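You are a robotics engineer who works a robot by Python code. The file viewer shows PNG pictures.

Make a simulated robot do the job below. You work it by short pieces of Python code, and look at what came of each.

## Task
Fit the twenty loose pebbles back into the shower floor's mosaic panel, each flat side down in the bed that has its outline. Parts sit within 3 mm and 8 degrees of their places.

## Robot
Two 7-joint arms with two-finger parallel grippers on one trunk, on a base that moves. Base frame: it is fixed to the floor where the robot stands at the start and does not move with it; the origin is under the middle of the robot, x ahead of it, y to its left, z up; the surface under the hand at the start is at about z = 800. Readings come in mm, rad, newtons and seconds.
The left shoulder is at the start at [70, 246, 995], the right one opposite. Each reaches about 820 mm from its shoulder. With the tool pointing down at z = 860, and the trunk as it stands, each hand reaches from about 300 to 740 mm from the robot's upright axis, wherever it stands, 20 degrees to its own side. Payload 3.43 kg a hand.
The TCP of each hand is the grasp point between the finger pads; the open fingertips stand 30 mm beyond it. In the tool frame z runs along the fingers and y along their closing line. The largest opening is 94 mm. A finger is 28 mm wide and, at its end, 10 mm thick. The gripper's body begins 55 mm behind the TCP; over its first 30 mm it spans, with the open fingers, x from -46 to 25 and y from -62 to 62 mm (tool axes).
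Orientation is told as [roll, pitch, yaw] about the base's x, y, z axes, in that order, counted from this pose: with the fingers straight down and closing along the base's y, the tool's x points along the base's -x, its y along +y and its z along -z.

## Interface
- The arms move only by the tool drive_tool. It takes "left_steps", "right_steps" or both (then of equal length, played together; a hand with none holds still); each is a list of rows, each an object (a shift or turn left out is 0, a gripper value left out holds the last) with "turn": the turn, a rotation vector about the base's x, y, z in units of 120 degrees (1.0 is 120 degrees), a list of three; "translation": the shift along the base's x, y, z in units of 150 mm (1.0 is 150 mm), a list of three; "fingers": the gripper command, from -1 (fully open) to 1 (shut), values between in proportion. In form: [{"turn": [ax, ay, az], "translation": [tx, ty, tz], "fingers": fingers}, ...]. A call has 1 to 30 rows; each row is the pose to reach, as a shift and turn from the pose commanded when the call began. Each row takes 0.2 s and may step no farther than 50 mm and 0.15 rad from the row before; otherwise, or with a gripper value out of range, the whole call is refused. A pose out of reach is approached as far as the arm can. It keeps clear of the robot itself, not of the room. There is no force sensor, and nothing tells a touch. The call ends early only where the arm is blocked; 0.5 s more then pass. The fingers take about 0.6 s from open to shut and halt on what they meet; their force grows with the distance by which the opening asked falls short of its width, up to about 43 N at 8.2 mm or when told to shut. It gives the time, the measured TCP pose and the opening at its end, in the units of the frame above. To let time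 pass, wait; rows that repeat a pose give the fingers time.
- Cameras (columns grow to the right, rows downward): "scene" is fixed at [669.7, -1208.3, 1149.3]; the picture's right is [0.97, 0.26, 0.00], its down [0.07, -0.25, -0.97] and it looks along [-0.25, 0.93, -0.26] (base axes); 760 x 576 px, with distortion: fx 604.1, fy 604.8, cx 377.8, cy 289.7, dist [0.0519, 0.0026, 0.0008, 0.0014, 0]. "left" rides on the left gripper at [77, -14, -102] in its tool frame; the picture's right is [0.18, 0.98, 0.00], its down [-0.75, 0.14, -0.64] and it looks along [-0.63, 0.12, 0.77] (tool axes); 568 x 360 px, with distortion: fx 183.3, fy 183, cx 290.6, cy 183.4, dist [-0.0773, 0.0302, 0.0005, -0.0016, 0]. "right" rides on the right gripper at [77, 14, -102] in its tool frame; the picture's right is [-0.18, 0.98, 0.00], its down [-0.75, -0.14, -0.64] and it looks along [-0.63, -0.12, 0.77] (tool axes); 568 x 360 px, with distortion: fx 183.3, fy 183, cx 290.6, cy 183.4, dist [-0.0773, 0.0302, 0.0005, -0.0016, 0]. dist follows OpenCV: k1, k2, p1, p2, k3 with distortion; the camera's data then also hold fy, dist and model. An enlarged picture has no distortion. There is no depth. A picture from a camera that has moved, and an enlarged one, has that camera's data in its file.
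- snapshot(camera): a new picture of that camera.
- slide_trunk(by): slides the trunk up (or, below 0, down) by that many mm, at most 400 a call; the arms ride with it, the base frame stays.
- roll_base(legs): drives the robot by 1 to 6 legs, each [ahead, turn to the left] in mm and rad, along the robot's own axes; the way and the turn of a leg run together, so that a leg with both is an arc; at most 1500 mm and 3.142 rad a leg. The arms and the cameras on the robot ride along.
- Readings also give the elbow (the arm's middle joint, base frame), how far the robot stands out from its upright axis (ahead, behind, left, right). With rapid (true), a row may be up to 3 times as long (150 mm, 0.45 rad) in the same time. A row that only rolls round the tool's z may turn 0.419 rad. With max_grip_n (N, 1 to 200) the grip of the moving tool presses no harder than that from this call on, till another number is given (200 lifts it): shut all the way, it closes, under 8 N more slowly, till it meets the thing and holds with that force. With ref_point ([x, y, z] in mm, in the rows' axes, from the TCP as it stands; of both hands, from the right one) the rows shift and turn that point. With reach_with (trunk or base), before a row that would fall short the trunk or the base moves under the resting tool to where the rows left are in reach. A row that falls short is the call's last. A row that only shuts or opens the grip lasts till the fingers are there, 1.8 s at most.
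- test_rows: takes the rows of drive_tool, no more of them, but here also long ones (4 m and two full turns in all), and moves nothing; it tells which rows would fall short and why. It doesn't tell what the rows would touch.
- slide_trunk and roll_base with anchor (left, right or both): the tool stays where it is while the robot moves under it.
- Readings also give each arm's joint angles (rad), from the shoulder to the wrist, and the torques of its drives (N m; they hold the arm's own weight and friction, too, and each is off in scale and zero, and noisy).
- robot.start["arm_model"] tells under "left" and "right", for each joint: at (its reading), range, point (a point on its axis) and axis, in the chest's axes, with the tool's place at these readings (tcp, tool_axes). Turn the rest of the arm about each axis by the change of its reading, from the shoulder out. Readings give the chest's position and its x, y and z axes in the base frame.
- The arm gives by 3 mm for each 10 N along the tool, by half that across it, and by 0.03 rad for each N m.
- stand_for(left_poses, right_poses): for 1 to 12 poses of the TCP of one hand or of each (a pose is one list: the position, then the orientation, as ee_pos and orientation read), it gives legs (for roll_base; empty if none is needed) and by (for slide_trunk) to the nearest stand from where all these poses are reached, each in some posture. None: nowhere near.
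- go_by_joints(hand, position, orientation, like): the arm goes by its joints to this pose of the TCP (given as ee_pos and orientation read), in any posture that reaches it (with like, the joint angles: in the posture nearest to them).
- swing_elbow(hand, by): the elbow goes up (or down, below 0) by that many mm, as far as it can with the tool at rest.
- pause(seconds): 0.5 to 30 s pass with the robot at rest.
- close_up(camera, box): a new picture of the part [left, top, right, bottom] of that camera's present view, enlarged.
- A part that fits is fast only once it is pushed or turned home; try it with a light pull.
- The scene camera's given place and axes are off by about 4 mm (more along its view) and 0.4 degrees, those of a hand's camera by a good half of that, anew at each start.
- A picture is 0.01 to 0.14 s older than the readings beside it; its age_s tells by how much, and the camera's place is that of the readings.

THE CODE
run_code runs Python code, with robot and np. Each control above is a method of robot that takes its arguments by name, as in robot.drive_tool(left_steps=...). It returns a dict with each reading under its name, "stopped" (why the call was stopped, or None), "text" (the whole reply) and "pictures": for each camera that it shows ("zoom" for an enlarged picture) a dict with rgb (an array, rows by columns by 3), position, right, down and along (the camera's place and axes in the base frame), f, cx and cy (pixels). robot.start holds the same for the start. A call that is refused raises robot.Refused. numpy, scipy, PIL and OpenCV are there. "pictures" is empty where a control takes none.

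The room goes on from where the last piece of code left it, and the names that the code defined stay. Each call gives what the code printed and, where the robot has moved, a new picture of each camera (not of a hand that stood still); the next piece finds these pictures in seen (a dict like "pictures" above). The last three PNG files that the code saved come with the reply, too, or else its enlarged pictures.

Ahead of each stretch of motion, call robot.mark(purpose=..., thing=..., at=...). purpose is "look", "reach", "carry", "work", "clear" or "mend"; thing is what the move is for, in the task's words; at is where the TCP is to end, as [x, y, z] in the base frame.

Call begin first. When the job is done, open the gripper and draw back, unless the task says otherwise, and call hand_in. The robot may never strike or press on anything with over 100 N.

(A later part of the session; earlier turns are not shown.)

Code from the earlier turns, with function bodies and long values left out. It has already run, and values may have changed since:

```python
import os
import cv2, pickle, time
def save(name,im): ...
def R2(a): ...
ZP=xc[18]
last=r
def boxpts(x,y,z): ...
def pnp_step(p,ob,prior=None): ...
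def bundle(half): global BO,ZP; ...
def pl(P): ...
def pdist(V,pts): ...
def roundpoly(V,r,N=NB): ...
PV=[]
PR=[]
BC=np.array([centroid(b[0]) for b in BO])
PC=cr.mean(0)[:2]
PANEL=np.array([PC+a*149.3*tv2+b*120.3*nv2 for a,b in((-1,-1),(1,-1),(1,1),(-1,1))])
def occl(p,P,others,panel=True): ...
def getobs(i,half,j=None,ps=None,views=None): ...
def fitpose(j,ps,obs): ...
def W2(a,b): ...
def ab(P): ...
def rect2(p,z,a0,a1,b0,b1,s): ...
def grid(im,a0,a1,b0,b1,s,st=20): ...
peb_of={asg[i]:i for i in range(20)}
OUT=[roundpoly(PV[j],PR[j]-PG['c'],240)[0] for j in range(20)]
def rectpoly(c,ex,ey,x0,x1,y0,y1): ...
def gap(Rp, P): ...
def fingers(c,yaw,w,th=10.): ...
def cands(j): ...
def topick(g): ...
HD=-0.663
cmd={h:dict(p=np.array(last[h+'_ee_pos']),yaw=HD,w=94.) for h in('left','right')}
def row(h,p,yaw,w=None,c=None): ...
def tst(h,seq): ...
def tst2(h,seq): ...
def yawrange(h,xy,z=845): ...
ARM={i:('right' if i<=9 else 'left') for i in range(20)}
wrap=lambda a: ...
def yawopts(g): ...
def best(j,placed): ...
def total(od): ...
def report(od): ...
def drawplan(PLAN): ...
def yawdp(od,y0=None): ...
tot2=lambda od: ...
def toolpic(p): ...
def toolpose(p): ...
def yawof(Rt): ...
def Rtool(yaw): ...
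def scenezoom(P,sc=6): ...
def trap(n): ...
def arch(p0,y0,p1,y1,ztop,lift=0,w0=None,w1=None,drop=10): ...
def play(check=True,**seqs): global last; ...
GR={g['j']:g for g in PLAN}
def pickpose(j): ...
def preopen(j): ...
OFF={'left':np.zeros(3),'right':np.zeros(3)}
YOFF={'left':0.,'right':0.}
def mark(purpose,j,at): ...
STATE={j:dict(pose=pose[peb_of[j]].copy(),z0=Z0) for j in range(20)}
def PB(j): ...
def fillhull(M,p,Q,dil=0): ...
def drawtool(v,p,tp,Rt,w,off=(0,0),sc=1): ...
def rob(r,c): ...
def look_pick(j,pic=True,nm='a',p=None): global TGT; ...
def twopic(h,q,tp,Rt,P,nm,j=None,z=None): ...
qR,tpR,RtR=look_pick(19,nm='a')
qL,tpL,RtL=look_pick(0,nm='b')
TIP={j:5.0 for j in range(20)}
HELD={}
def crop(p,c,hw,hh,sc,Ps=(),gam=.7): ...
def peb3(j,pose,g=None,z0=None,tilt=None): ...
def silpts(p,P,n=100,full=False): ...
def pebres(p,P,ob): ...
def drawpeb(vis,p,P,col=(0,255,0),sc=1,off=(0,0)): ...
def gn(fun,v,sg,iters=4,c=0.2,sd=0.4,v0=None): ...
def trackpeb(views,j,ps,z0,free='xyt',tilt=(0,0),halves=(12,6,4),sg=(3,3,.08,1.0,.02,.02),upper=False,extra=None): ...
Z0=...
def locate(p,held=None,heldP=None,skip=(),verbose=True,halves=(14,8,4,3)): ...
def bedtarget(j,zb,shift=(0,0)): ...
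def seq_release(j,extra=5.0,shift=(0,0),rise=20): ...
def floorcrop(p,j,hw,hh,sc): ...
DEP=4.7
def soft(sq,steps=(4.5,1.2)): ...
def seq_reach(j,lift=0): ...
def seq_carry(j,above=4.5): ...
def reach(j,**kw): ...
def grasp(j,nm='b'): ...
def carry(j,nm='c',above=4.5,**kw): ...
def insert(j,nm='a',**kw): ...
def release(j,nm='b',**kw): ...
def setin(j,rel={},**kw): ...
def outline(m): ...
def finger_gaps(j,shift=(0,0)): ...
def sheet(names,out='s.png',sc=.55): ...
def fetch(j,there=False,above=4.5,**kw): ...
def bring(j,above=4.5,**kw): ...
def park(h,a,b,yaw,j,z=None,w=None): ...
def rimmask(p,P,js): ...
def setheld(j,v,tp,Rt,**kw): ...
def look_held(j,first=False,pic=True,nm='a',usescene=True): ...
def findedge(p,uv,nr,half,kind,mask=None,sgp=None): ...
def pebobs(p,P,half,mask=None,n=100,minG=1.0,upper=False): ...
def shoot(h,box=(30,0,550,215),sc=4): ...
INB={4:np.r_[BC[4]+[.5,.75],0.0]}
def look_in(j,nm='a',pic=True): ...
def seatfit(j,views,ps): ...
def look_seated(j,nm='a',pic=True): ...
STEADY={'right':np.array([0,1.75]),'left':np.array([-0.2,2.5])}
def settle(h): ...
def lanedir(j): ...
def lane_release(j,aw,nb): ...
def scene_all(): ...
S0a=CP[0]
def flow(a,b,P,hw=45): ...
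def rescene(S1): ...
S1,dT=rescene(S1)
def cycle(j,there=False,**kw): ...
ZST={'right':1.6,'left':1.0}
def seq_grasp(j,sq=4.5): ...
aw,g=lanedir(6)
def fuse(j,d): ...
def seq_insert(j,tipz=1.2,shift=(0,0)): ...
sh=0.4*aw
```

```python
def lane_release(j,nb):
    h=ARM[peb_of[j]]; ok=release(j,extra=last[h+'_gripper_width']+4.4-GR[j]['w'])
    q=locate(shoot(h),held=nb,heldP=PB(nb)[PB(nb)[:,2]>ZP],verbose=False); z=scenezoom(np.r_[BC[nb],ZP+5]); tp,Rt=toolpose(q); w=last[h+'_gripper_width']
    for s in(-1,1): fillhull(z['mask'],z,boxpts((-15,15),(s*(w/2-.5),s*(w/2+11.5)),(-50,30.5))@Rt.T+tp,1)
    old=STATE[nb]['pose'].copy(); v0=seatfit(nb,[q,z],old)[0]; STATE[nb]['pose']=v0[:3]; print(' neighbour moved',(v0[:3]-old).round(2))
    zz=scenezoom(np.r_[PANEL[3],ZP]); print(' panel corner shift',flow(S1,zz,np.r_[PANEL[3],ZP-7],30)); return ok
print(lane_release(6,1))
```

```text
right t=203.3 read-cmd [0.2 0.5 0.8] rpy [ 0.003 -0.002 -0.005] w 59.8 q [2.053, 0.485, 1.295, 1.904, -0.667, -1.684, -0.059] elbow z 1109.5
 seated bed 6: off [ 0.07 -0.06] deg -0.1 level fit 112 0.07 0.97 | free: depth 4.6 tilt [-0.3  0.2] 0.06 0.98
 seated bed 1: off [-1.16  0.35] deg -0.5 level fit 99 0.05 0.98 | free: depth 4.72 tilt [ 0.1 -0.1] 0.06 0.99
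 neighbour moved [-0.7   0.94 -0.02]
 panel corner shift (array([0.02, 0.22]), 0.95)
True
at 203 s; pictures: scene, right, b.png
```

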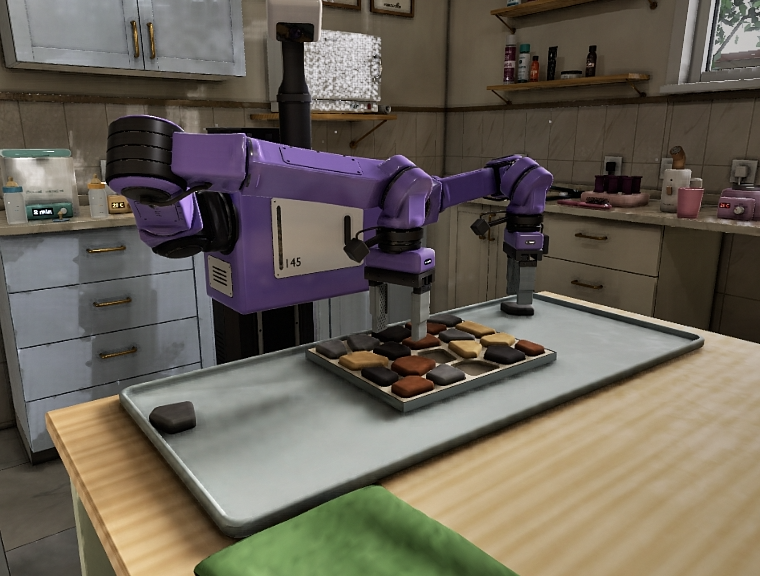

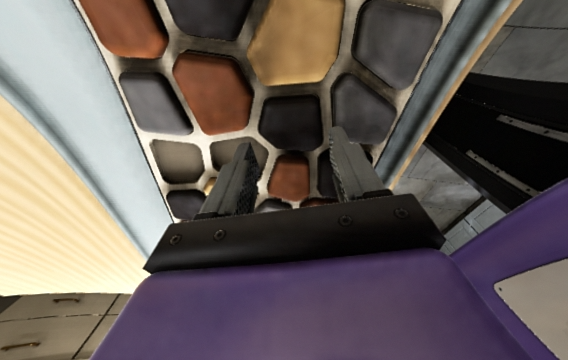

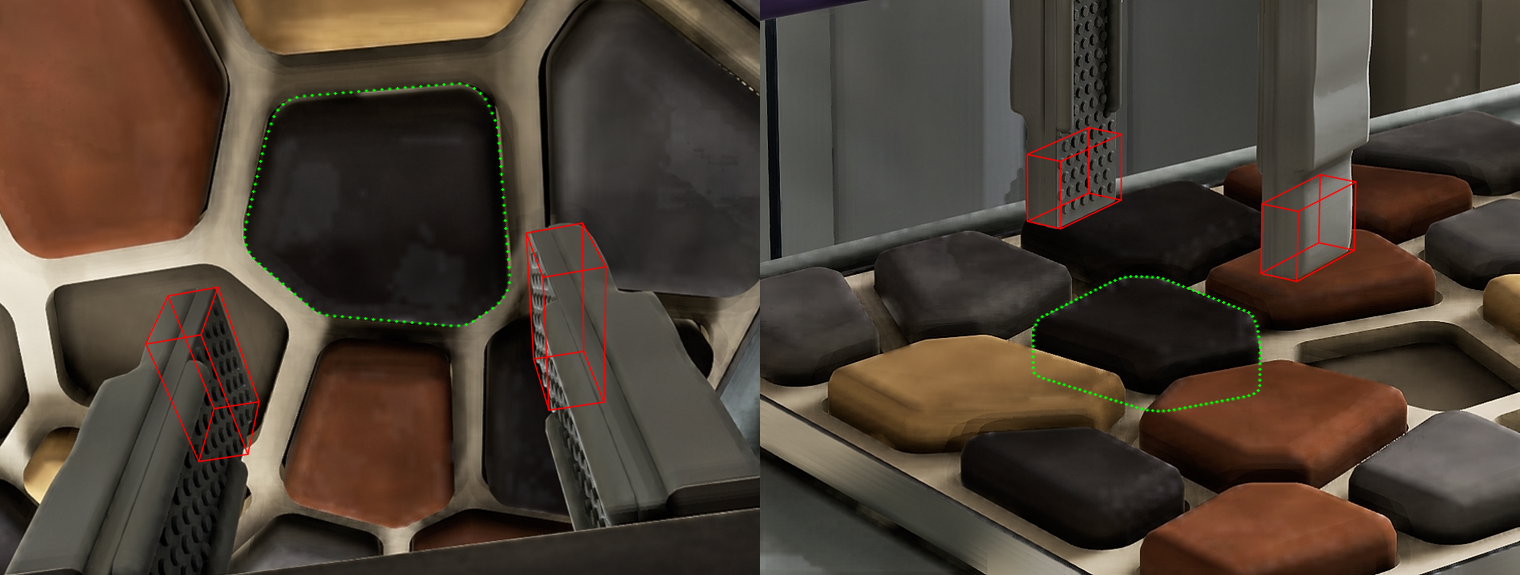

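```python
for j in (12,17): TIP[j]=8.1
fetch(12); g=bring(12); sheet(['b','c'],sc=.7); os.remove('a.png'); aw,g=lanedir(12); print(ab(PC+aw),g)
```

```text
right t=206.1 read-cmd [-1.4 -0.7  0. ] rpy [-0.002 -0.001 -0.002] w 67.7 q [2.286, 1.478, 1.0, 2.042, -0.763, -2.053, -0.14] elbow z 1016.0
 cam fix [-0.2  0.2  0.6] [-0.0001  0.     -0.0001] bed pts 0 med px None pebbles 1 med px 0.27
 seen-cmd [-0.6  2.   1.1] yaw -0.002 tilt [ 0.0012 -0.0013] seen-read [0.9 2.6 1. ] | pebble shift [-0.023 -0.018 -0.003] {'n': 127, 'med': 0.06, 'inl': 0.98}
right t=207.9 read-cmd [ 0.3  0.5 -0.6] rpy [ 0.     0.    -0.003] w 55.1 q [2.26, 1.485, 0.979, 2.056, -0.82, -1.993, -0.168] elbow z 1014.3
 width 55.1 model 55.6
 cam fix [0. 0. 0.] [0. 0. 0.] bed pts 0 med px None pebbles 0 med px None
 seen-cmd [-0.7  1.9  1.4] change [-0.1 -0.   0.4] tilt [0.0012 0.0012] | pebble-pred [-0.27  -0.24  -0.002 -0.001] {'n': 82, 'med': 0.05, 'inl': 0.95}
   tip above pebble bottom 8.19 bottom-grout -12.76 to bed [273.3  265.35] -0.13
right t=211.5 read-cmd [-0.2  0.2 -1.8] rpy [ 0.     0.001 -0.001] w 55.1 q [2.032, 0.29, 1.213, 1.634, -0.654, -1.607, 0.312] elbow z 1113.0
 cam fix [0.3 0.7 1.4] [ 0.0005  0.001  -0.0004] bed pts 54 med px 0.09 pebbles 9 med px 0.63
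 seen-cmd [0.5 3.3 0.6] change [ 1.1  1.3 -0.8] tilt [-0.0006 -0.0004] | pebble-pred [-0.233 -0.094 -0.004  0.147] {'n': 91, 'med': 0.1, 'inl': 1.0}
   with scene: diff [-0.094  0.034 -0.001  0.134  0.008 -0.006] {'n': 153, 'med': 0.05, 'inl': 0.9}
   tip above pebble bottom 8.03 bottom-grout 3.86 to bed [-0.84 -1.15] 0.06
 finger gaps [ 0.4 10.5]
[-0.18968961  0.98184411] [ 0.37278353 10.48196507]
at 211 s; pictures: scene, right, s.png
```

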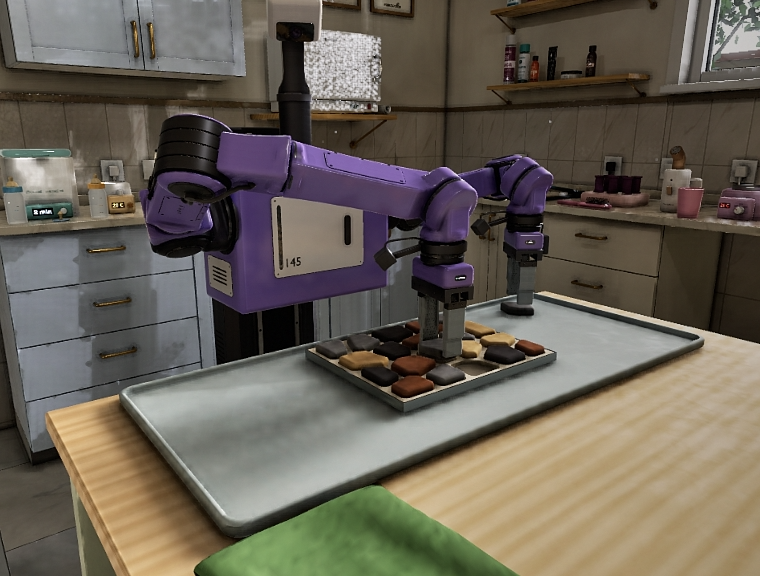

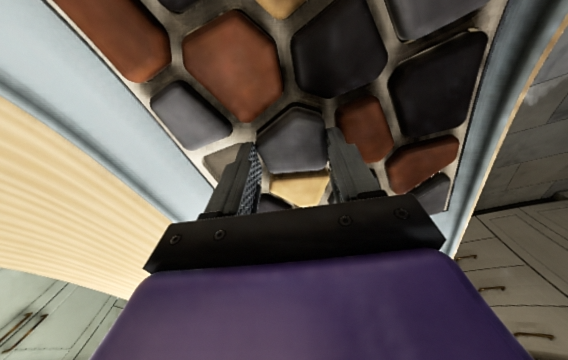

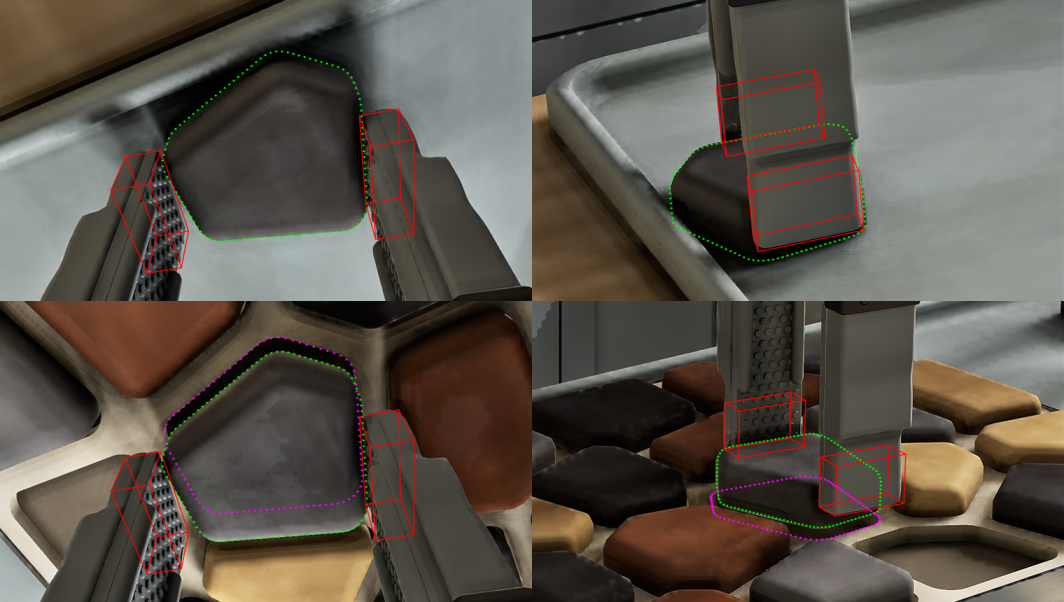

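```python
def inside(j,ps):
    # how far the pebble's outline stays inside its bed (mm, below 0: over the rim)
    O=(OUT[j]-BC[j])@R2(ps[2]).T+ps[:2]; return -(pdist(PV[j],O)-PR[j]).max()
fuse(12,[-0.09,0.03,0,0.13]); d,slip,ch=insert(12,tipz=9.3,shift=0.15*aw); m=inside(12,INB[12]); print('margin',m)
if m>0.1 and abs(slip[3])<.6: print(lane_release(12,7)); sheet(['a','b'],sc=.7)
```

```text
right t=212.4 read-cmd [ 0.3  0.4 -0.7] rpy [ 0.     0.    -0.002] w 55.1 q [2.03, 0.291, 1.21, 1.637, -0.661, -1.6, 0.311] elbow z 1111.3
 in bed: seen-cmd [0.1 3.3 0.8] change [-0.39  0.07  0.2 ] off centre [0.27 0.62] -0.1 depth -1.29 tips over grout 9.2 | slip [-0.01 -0.02 -0.    0.17 -0.   -0.01] 0.02 0.97
margin 0.3454395771589862
right t=214.3 read-cmd [ 0.2 -1.1  0.1] rpy [ 0.     0.    -0.002] w 59.2 q [2.054, 0.298, 1.234, 1.625, -0.614, -1.653, 0.319] elbow z 1122.6
 seated bed 12: off [0.28 0.37] deg -0.2 level fit 106 0.05 0.95 | free: depth 4.67 tilt [-0.   0.2] 0.05 0.96
 seated bed 7: off [-1.11  0.55] deg -0.7 level fit 90 0.14 0.8 | free: depth 4.63 tilt [0.1 0.2] 0.05 0.99
 neighbour moved [-0.2   1.02 -0.02]
 panel corner shift (array([-0.11,  0.18]), 0.95)
True
at 214 s; pictures: scene, right, s.png
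```

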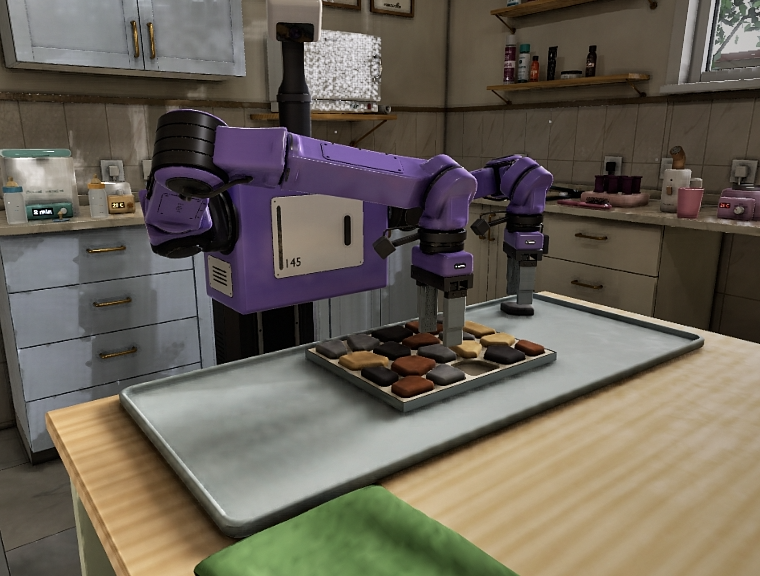

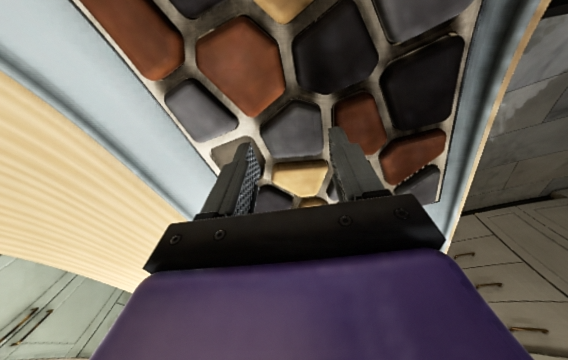

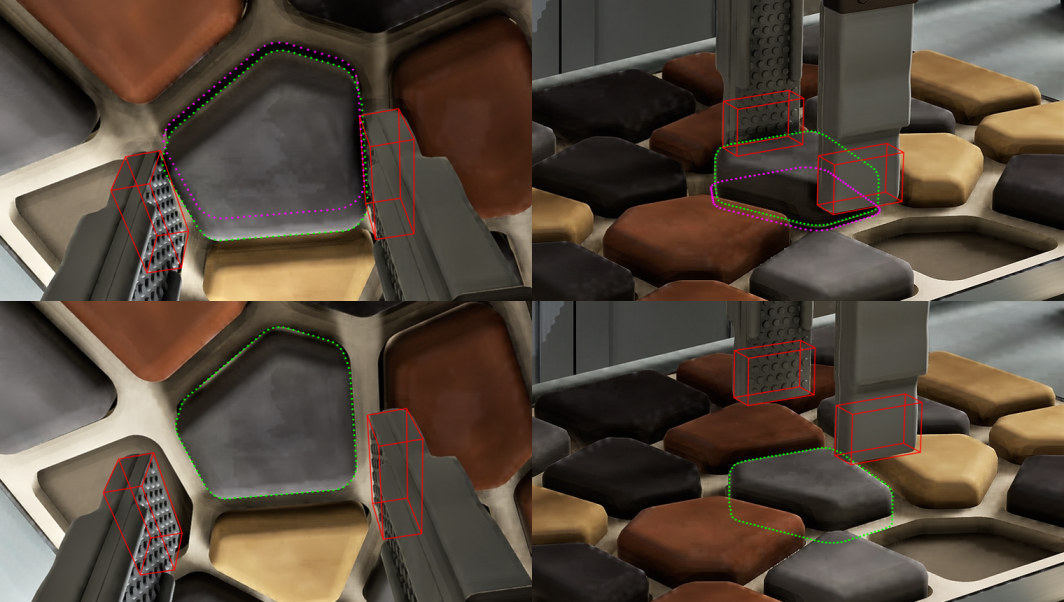

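```python
p=np.r_[W2(-270,-50),960]; sq=arch(cmd['right']['p'],cmd['right']['yaw'],p,HD+0.3,960,14,cmd['right']['w'],94,drop=0)
mark('clear',12,p); play(right=sq)
fetch(17,there=True); g=bring(17); sheet(['b','c'],sc=.7); os.remove('a.png'); aw,g=lanedir(17); print(ab(PC+aw),g)
```

```text
right t=217.1 read-cmd [-0.4  0.1  1.3] rpy [ 0.    -0.002  0.002] w 93.9 q [2.709, 1.127, 0.819, 2.121, -0.393, -1.998, 1.189] elbow z 1113.9
 cam fix [-0.1  0.3 -0.4] [-0.0001 -0.0001  0.0001] bed pts 0 med px None pebbles 1 med px 0.4
 seen-cmd [-1.   1.3  1.7] yaw 0.0006 tilt [-0.0031 -0.0036] seen-read [-0.9  1.1  0.9] | pebble shift [ 0.045 -0.033  0.   ] {'n': 135, 'med': 0.09, 'inl': 0.99}
left t=219.3 read-cmd [ 1.2 -1.   0.1] rpy [-0.002  0.002 -0.005] w 48.7 q [2.714, 1.452, 0.532, 2.347, -0.806, -1.904, 2.414] elbow z 1031.6
 width 48.7 model 49.6
 cam fix [0. 0. 0.] [0. 0. 0.] bed pts 0 med px None pebbles 0 med px None
 seen-cmd [-1.   1.4  0.9] change [ 0.   0.1 -0.8] tilt [-0.0007 -0.0026] | pebble-pred [-0.005 -0.124 -0.007 -0.018] {'n': 86, 'med': 0.12, 'inl': 0.92}
   tip above pebble bottom 7.69 bottom-grout -12.78 to bed [ -46.21 -340.96] -145.31
left t=225.0 read-cmd [-1.2 -0.9 -1.8] rpy [ 0.001  0.001 -0.005] w 49.0 q [1.822, 0.248, 1.403, 1.36, -0.726, -1.843, 0.101] elbow z 1060.6
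 cam fix [-0.2 -0.8  0.2] [0.0003 0.0007 0.0004] bed pts 27 med px 0.11 pebbles 10 med px 0.49
 seen-cmd [-0.4  1.4  0.2] change [ 0.6  0.  -0.7] tilt [0.0002 0.0009] | pebble-pred [0.025 0.195 0.003 0.009] {'n': 86, 'med': 0.03, 'inl': 0.98}
   with scene: diff [-0.229 -0.219 -0.002 -0.551 -0.003  0.006] {'n': 169, 'med': 0.07, 'inl': 0.96}
   tip above pebble bottom 7.68 bottom-grout 3.86 to bed [-0.68 -0.14] -0.23
 finger gaps [22.3  0.4]
[0.0012219  0.99999925] [22.27274506  0.42124489]
at 225 s; pictures: scene, right, left, s.png
```

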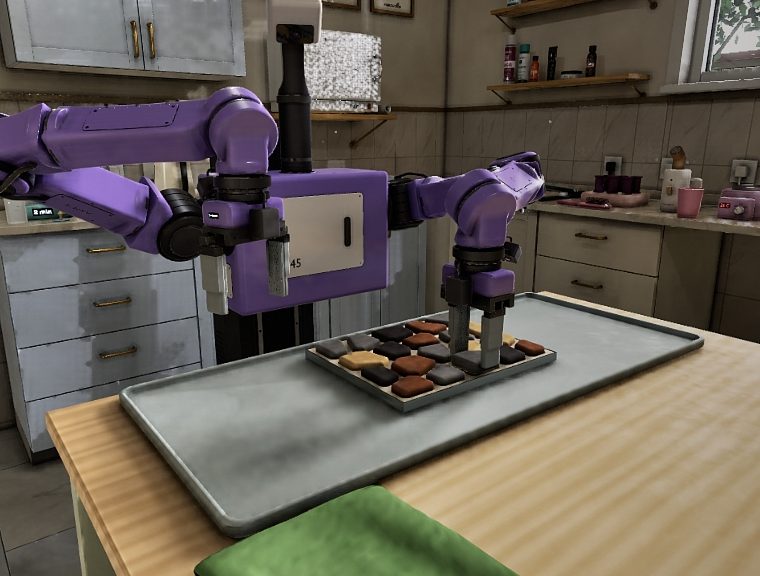

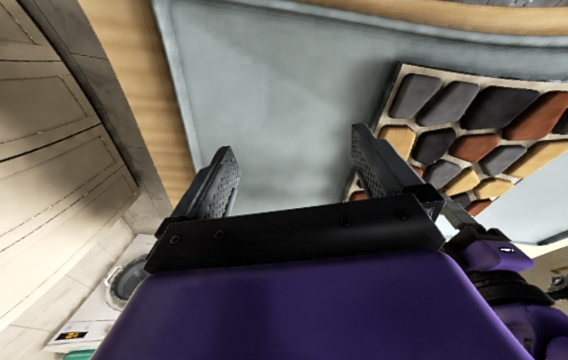

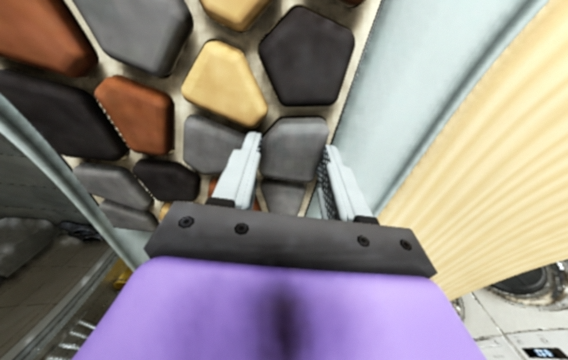

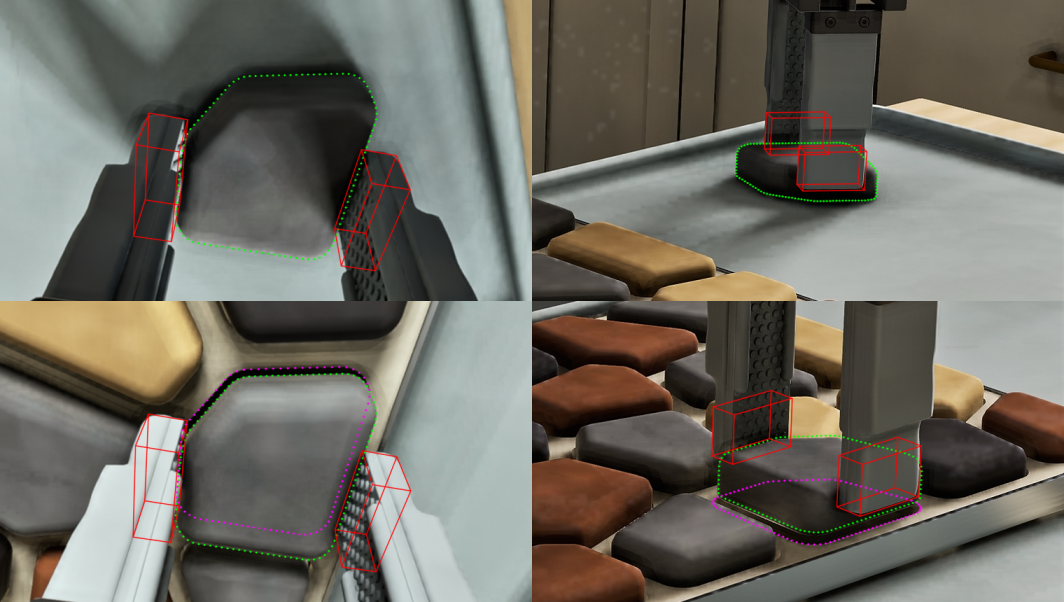

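```python
fuse(17,[-0.2,-0.2,0,-0.5]); d,slip,ch=insert(17,tipz=9.9,shift=0*aw); m=inside(17,INB[17]); print('margin',m)
if m>0.1 and abs(slip[3])<.7: print(lane_release(17,12)); sheet(['a','b'],sc=.7)
```

```text
left t=226.0 read-cmd [-0.1 -0.3  0.1] rpy [ 0.    -0.001  0.001] w 49.0 q [1.822, 0.248, 1.401, 1.361, -0.728, -1.841, 0.099] elbow z 1059.1
 in bed: seen-cmd [-0.3  2.   1.5] change [0.12 0.62 1.21] off centre [0.47 0.14] 0.24 depth -2.63 tips over grout 10.81 | slip [ 0.07  0.12 -0.    0.17  0.01  0.01] 0.05 0.95
margin 0.533054935719699
left t=227.5 read-cmd [-1.1 -0.   0.4] rpy [ 0.    -0.001  0.001] w 53.2 q [1.864, 0.244, 1.403, 1.351, -0.675, -1.869, 0.108] elbow z 1073.0
 seated bed 17: off [0.8  0.37] deg 0.1 level fit 124 0.07 0.94 | free: depth 4.75 tilt [0.  0.3] 0.04 0.95
 seated bed 12: off [0.18 0.13] deg 0.1 level fit 99 0.09 0.99 | free: depth 4.59 tilt [-0.   0.1] 0.04 0.99
 neighbour moved [-0.11 -0.24  0.  ]
 panel corner shift (array([-0.13,  0.18]), 0.97)
True
at 228 s; pictures: scene, left, s.png
```

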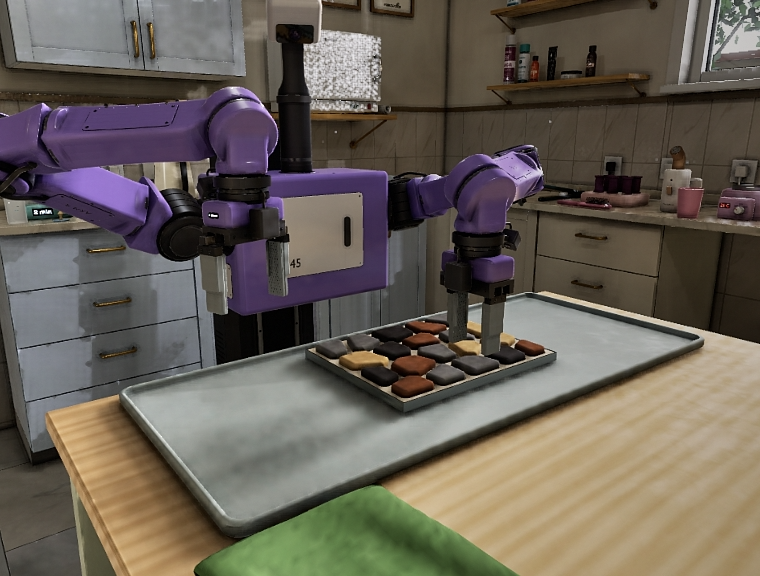

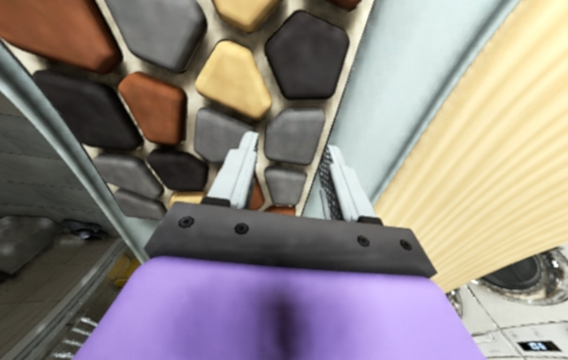

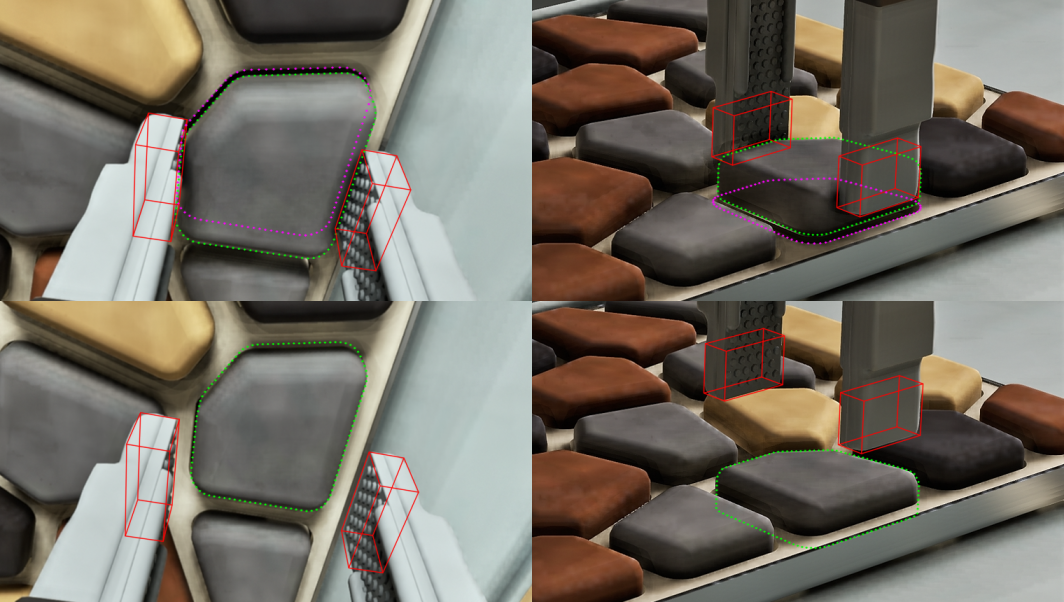

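```python
p=np.r_[W2(240,-50),990]; sq=arch(cmd['left']['p'],cmd['left']['yaw'],p,HD-0.6,990,14,cmd['left']['w'],94,drop=0)
mark('clear',17,p); play(left=sq)
S2=scene_all(); qL=locate(shoot('left',box=(0,0,568,225),sc=5)); qR=locate(shoot('right',box=(0,0,568,225),sc=5))
for j in range(20): seatfit(j,[qL,qR,S2],STATE[j]['pose'])
print('tray shift since start',flow(S0a,dict(S2,**{k:S0a[k] for k in('position','right','down','along')}),np.r_[W2(-411,209),Z0+8],30))
save('a.png',cv2.resize(S2['rgb'][150:830,1120:2720],None,fx=.9,fy=.9,interpolation=cv2.INTER_AREA))
save('b.png',rect2(qL,ZP+5,-165,165,-135,135,3))
```

```text
Traceback (most recent call last):
  File "code77", line 2, in <module>
    p=np.r_[W2(240,-50),990]; sq=arch(cmd['left']['p'],cmd['left']['yaw'],p,HD-0.6,990,14,cmd['left']['w'],94,drop=0)
                                 ~~~~^^^^^^^^^^^^^^^^^^^^^^^^^^^^^^^^^^^^^^^^^^^^^^^^^^^^^^^^^^^^^^^^^^^^^^^^^^^^^^^^
  File "code28", line 28, in arch
    P=np.c_[p0[:2]+s[:,None]*(p1-p0)[:2],zz]; st=np.linalg.norm(np.diff(np.vstack([np.r_[p0[:2],z],P]),axis=0),axis=1).max()
      ~~~~~^^^^^^^^^^^^^^^^^^^^^^^^^^^^^^^^^
<run_path>.BrokenOff: this piece has run for an hour
at 228 s; pictures: none, as the robot has not moved
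```

```python
p0=cmd['left']['p']; y0=cmd['left']['yaw']; p=np.r_[W2(240,-50),990]; y1=HD-0.6; w0=cmd['left']['w']
s,_=trap(10); pu=p0+[0,0,14]
sq=[(p0+[0,0,5],y0,w0),(pu,y0,w0)]+[(np.r_[pu[:2]+(p-pu)[:2]*t,pu[2]+(p[2]-pu[2])*np.sin(t*np.pi/2)],y0+(y1-y0)*t,w0+(94-w0)*min(1,(k+1)/4)) for k,t in enumerate(s)]
print(np.linalg.norm(np.diff([r_[0] for r_ in sq],axis=0),axis=1).round())
mark('clear',17,p); play(left=sq)
```

```text
[ 9. 12. 29. 38. 37. 36. 35. 35. 34. 26. 11.]
left t=230.5 read-cmd [ 0.7  0.5 -0.3] rpy [-0.002 -0.008 -0.005] w 93.8 q [2.512, 1.087, 1.11, 2.075, -0.297, -2.122, 1.056] elbow z 1114.6
at 230 s; pictures: scene, left
```

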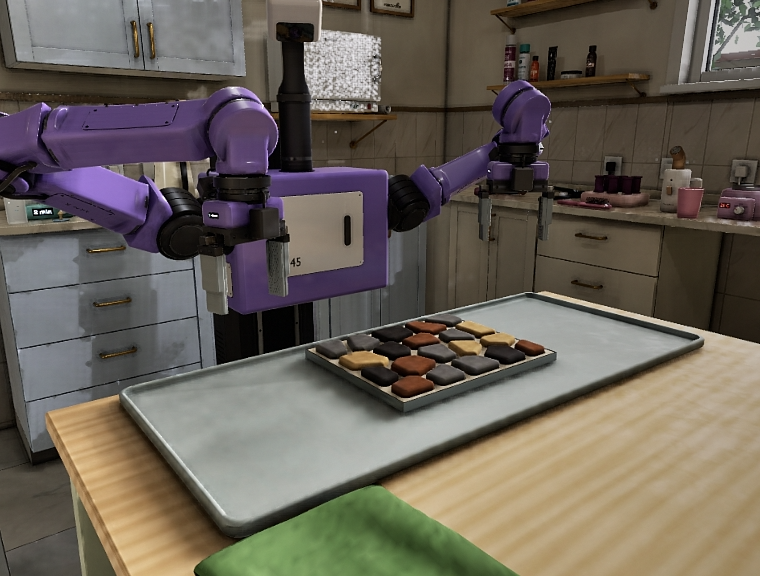

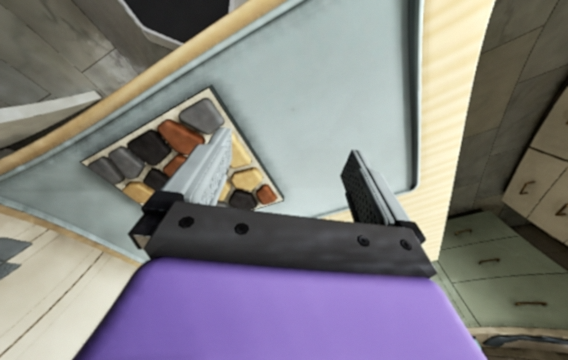

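```python
S2=scene_all(); qL=locate(shoot('left',box=(60,60,320,225),sc=6)); qR=locate(shoot('right',box=(320,40,568,235),sc=5))
for j in range(20): seatfit(j,[qL,qR,S2],STATE[j]['pose'])
print('tray shift since start',flow(S0a,dict(S2,**{k:S0a[k] for k in('position','right','down','along')}),np.r_[W2(-411,209),Z0+8],30))
save('a.png',cv2.resize(S2['rgb'][150:830,1120:2720],None,fx=.9,fy=.9,interpolation=cv2.INTER_AREA))
```

```text
cam fix [-0.7  0.  -0.1] [ 0.0001 -0.0003 -0.0004] bed pts 0 med px None pebbles 4 med px 0.52
 cam fix [0.1 0.4 0.3] [-0.0002  0.     -0.    ] bed pts 0 med px None pebbles 4 med px 0.24
 seated bed 0: off [-0.85  0.83] deg -0.0 level fit 191 0.07 0.97 | free: depth 4.77 tilt [ 0.3 -0.2] 0.04 0.97
 seated bed 1: off [-1.21  0.34] deg -0.8 level fit 172 0.06 0.98 | free: depth 4.63 tilt [-0.1 -0.1] 0.04 0.99
 seated bed 2: off [-0.13  0.78] deg -0.1 level fit 150 0.09 0.92 | free: depth 4.8 tilt [0.2 0.1] 0.09 0.94
 seated bed 3: off [-0.61 -0.66] deg 0.0 level fit 155 0.08 0.99 | free: depth 4.87 tilt [ 0.6 -0. ] 0.06 0.99
 seated bed 4: off [0.19 0.77] deg -0.1 level fit 124 0.05 0.97 | free: depth 4.81 tilt [0.5 0.5] 0.05 0.98
 seated bed 5: off [ 0.7  -0.21] deg 0.2 level fit 87 0.04 1.0 | free: depth 4.72 tilt [-0.  0.] 0.03 1.0
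 seated bed 6: off [-0.01 -0.14] deg -0.2 level fit 107 0.06 0.99 | free: depth 4.7 tilt [ 0.2 -0.1] 0.04 1.0
 seated bed 7: off [-1.24  0.57] deg -0.7 level fit 95 0.05 1.0 | free: depth 4.63 tilt [-0.1 -0.1] 0.05 1.0
 seated bed 8: off [0.52 0.81] deg -0.1 level fit 110 0.06 1.0 | free: depth 4.64 tilt [-0.  -0.1] 0.05 1.0
 seated bed 9: off [-0.07  0.68] deg -0.0 level fit 148 0.05 0.99 | free: depth 4.57 tilt [-0.2  0.2] 0.04 0.99
 seated bed 10: off [-0.6   0.29] deg 0.1 level fit 60 0.04 0.98 | free: depth 4.65 tilt [-0.2 -0.1] 0.02 1.0
 seated bed 11: off [0.26 0.35] deg -0.3 level fit 60 0.02 1.0 | free: depth 4.67 tilt [-0.1 -0.1] 0.02 1.0
 seated bed 12: off [-0.1   0.18] deg 0.1 level fit 49 0.02 0.98 | free: depth 4.67 tilt [-0.1 -0.1] 0.02 0.98
 seated bed 13: off [ 0.52 -0.74] deg -0.2 level fit 73 0.04 0.99 | free: depth 4.58 tilt [-0.1 -0.1] 0.07 0.99
 seated bed 14: off [-0.19 -0.66] deg -0.4 level fit 152 0.08 0.97 | free: depth 4.55 tilt [-0.3  0.1] 0.08 0.97
 seated bed 15: off [-0.29  0.12] deg -0.4 level fit 61 0.05 1.0 | free: depth 4.69 tilt [ 0.  -0.2] 0.03 1.0
 seated bed 16: off [-0.95 -0.3 ] deg 0.3 level fit 49 0.04 1.0 | free: depth 4.53 tilt [-0.6  0.3] 0.04 1.0
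 seated bed 17: off [0.37 0.22] deg 0.3 level fit 66 0.04 1.0 | free: depth 4.67 tilt [-0.1 -0.1] 0.03 1.0
 seated bed 18: off [-0.17 -0.8 ] deg 0.4 level fit 66 0.03 1.0 | free: depth 4.67 tilt [-0.1  0.1] 0.02 1.0
 seated bed 19: off [-1.27 -0.09] deg 0.1 level fit 122 0.05 0.98 | free: depth 4.56 tilt [-0.7  0.4] 0.06 0.99
tray shift since start (array([0.73, 0.33]), 1.0)
at 230 s; pictures: a.png
```

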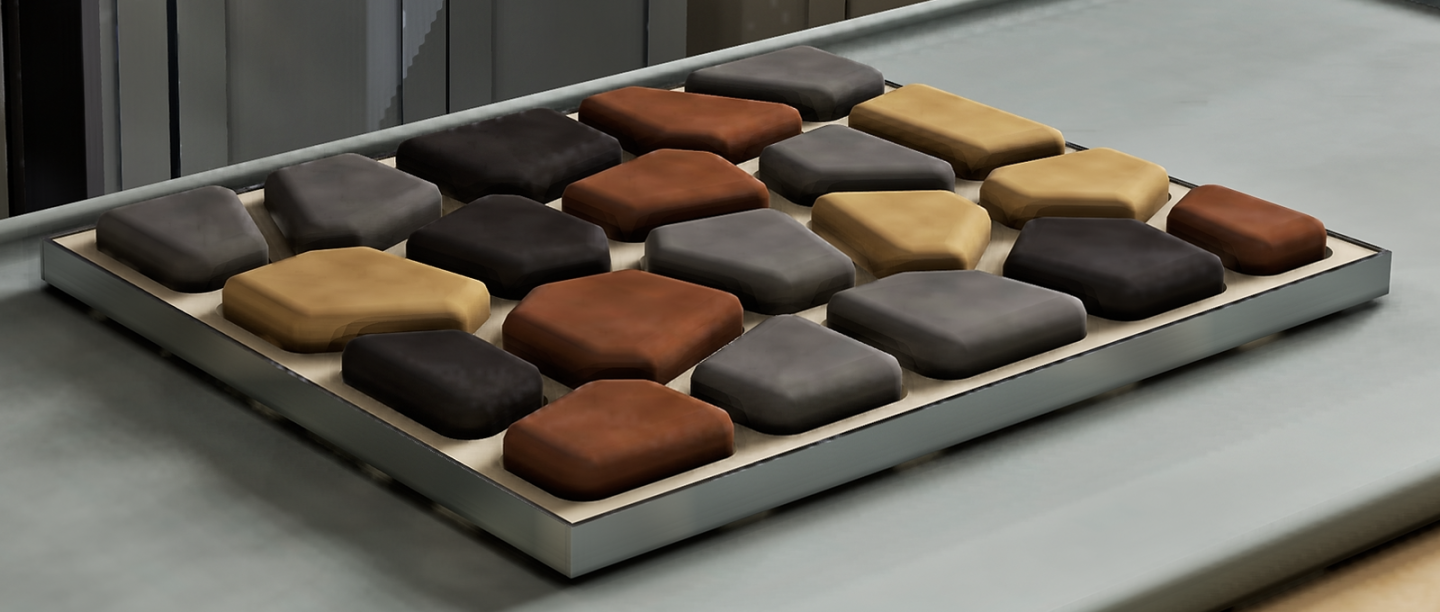

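Request:
hand_in()

```text
Handed in.
```

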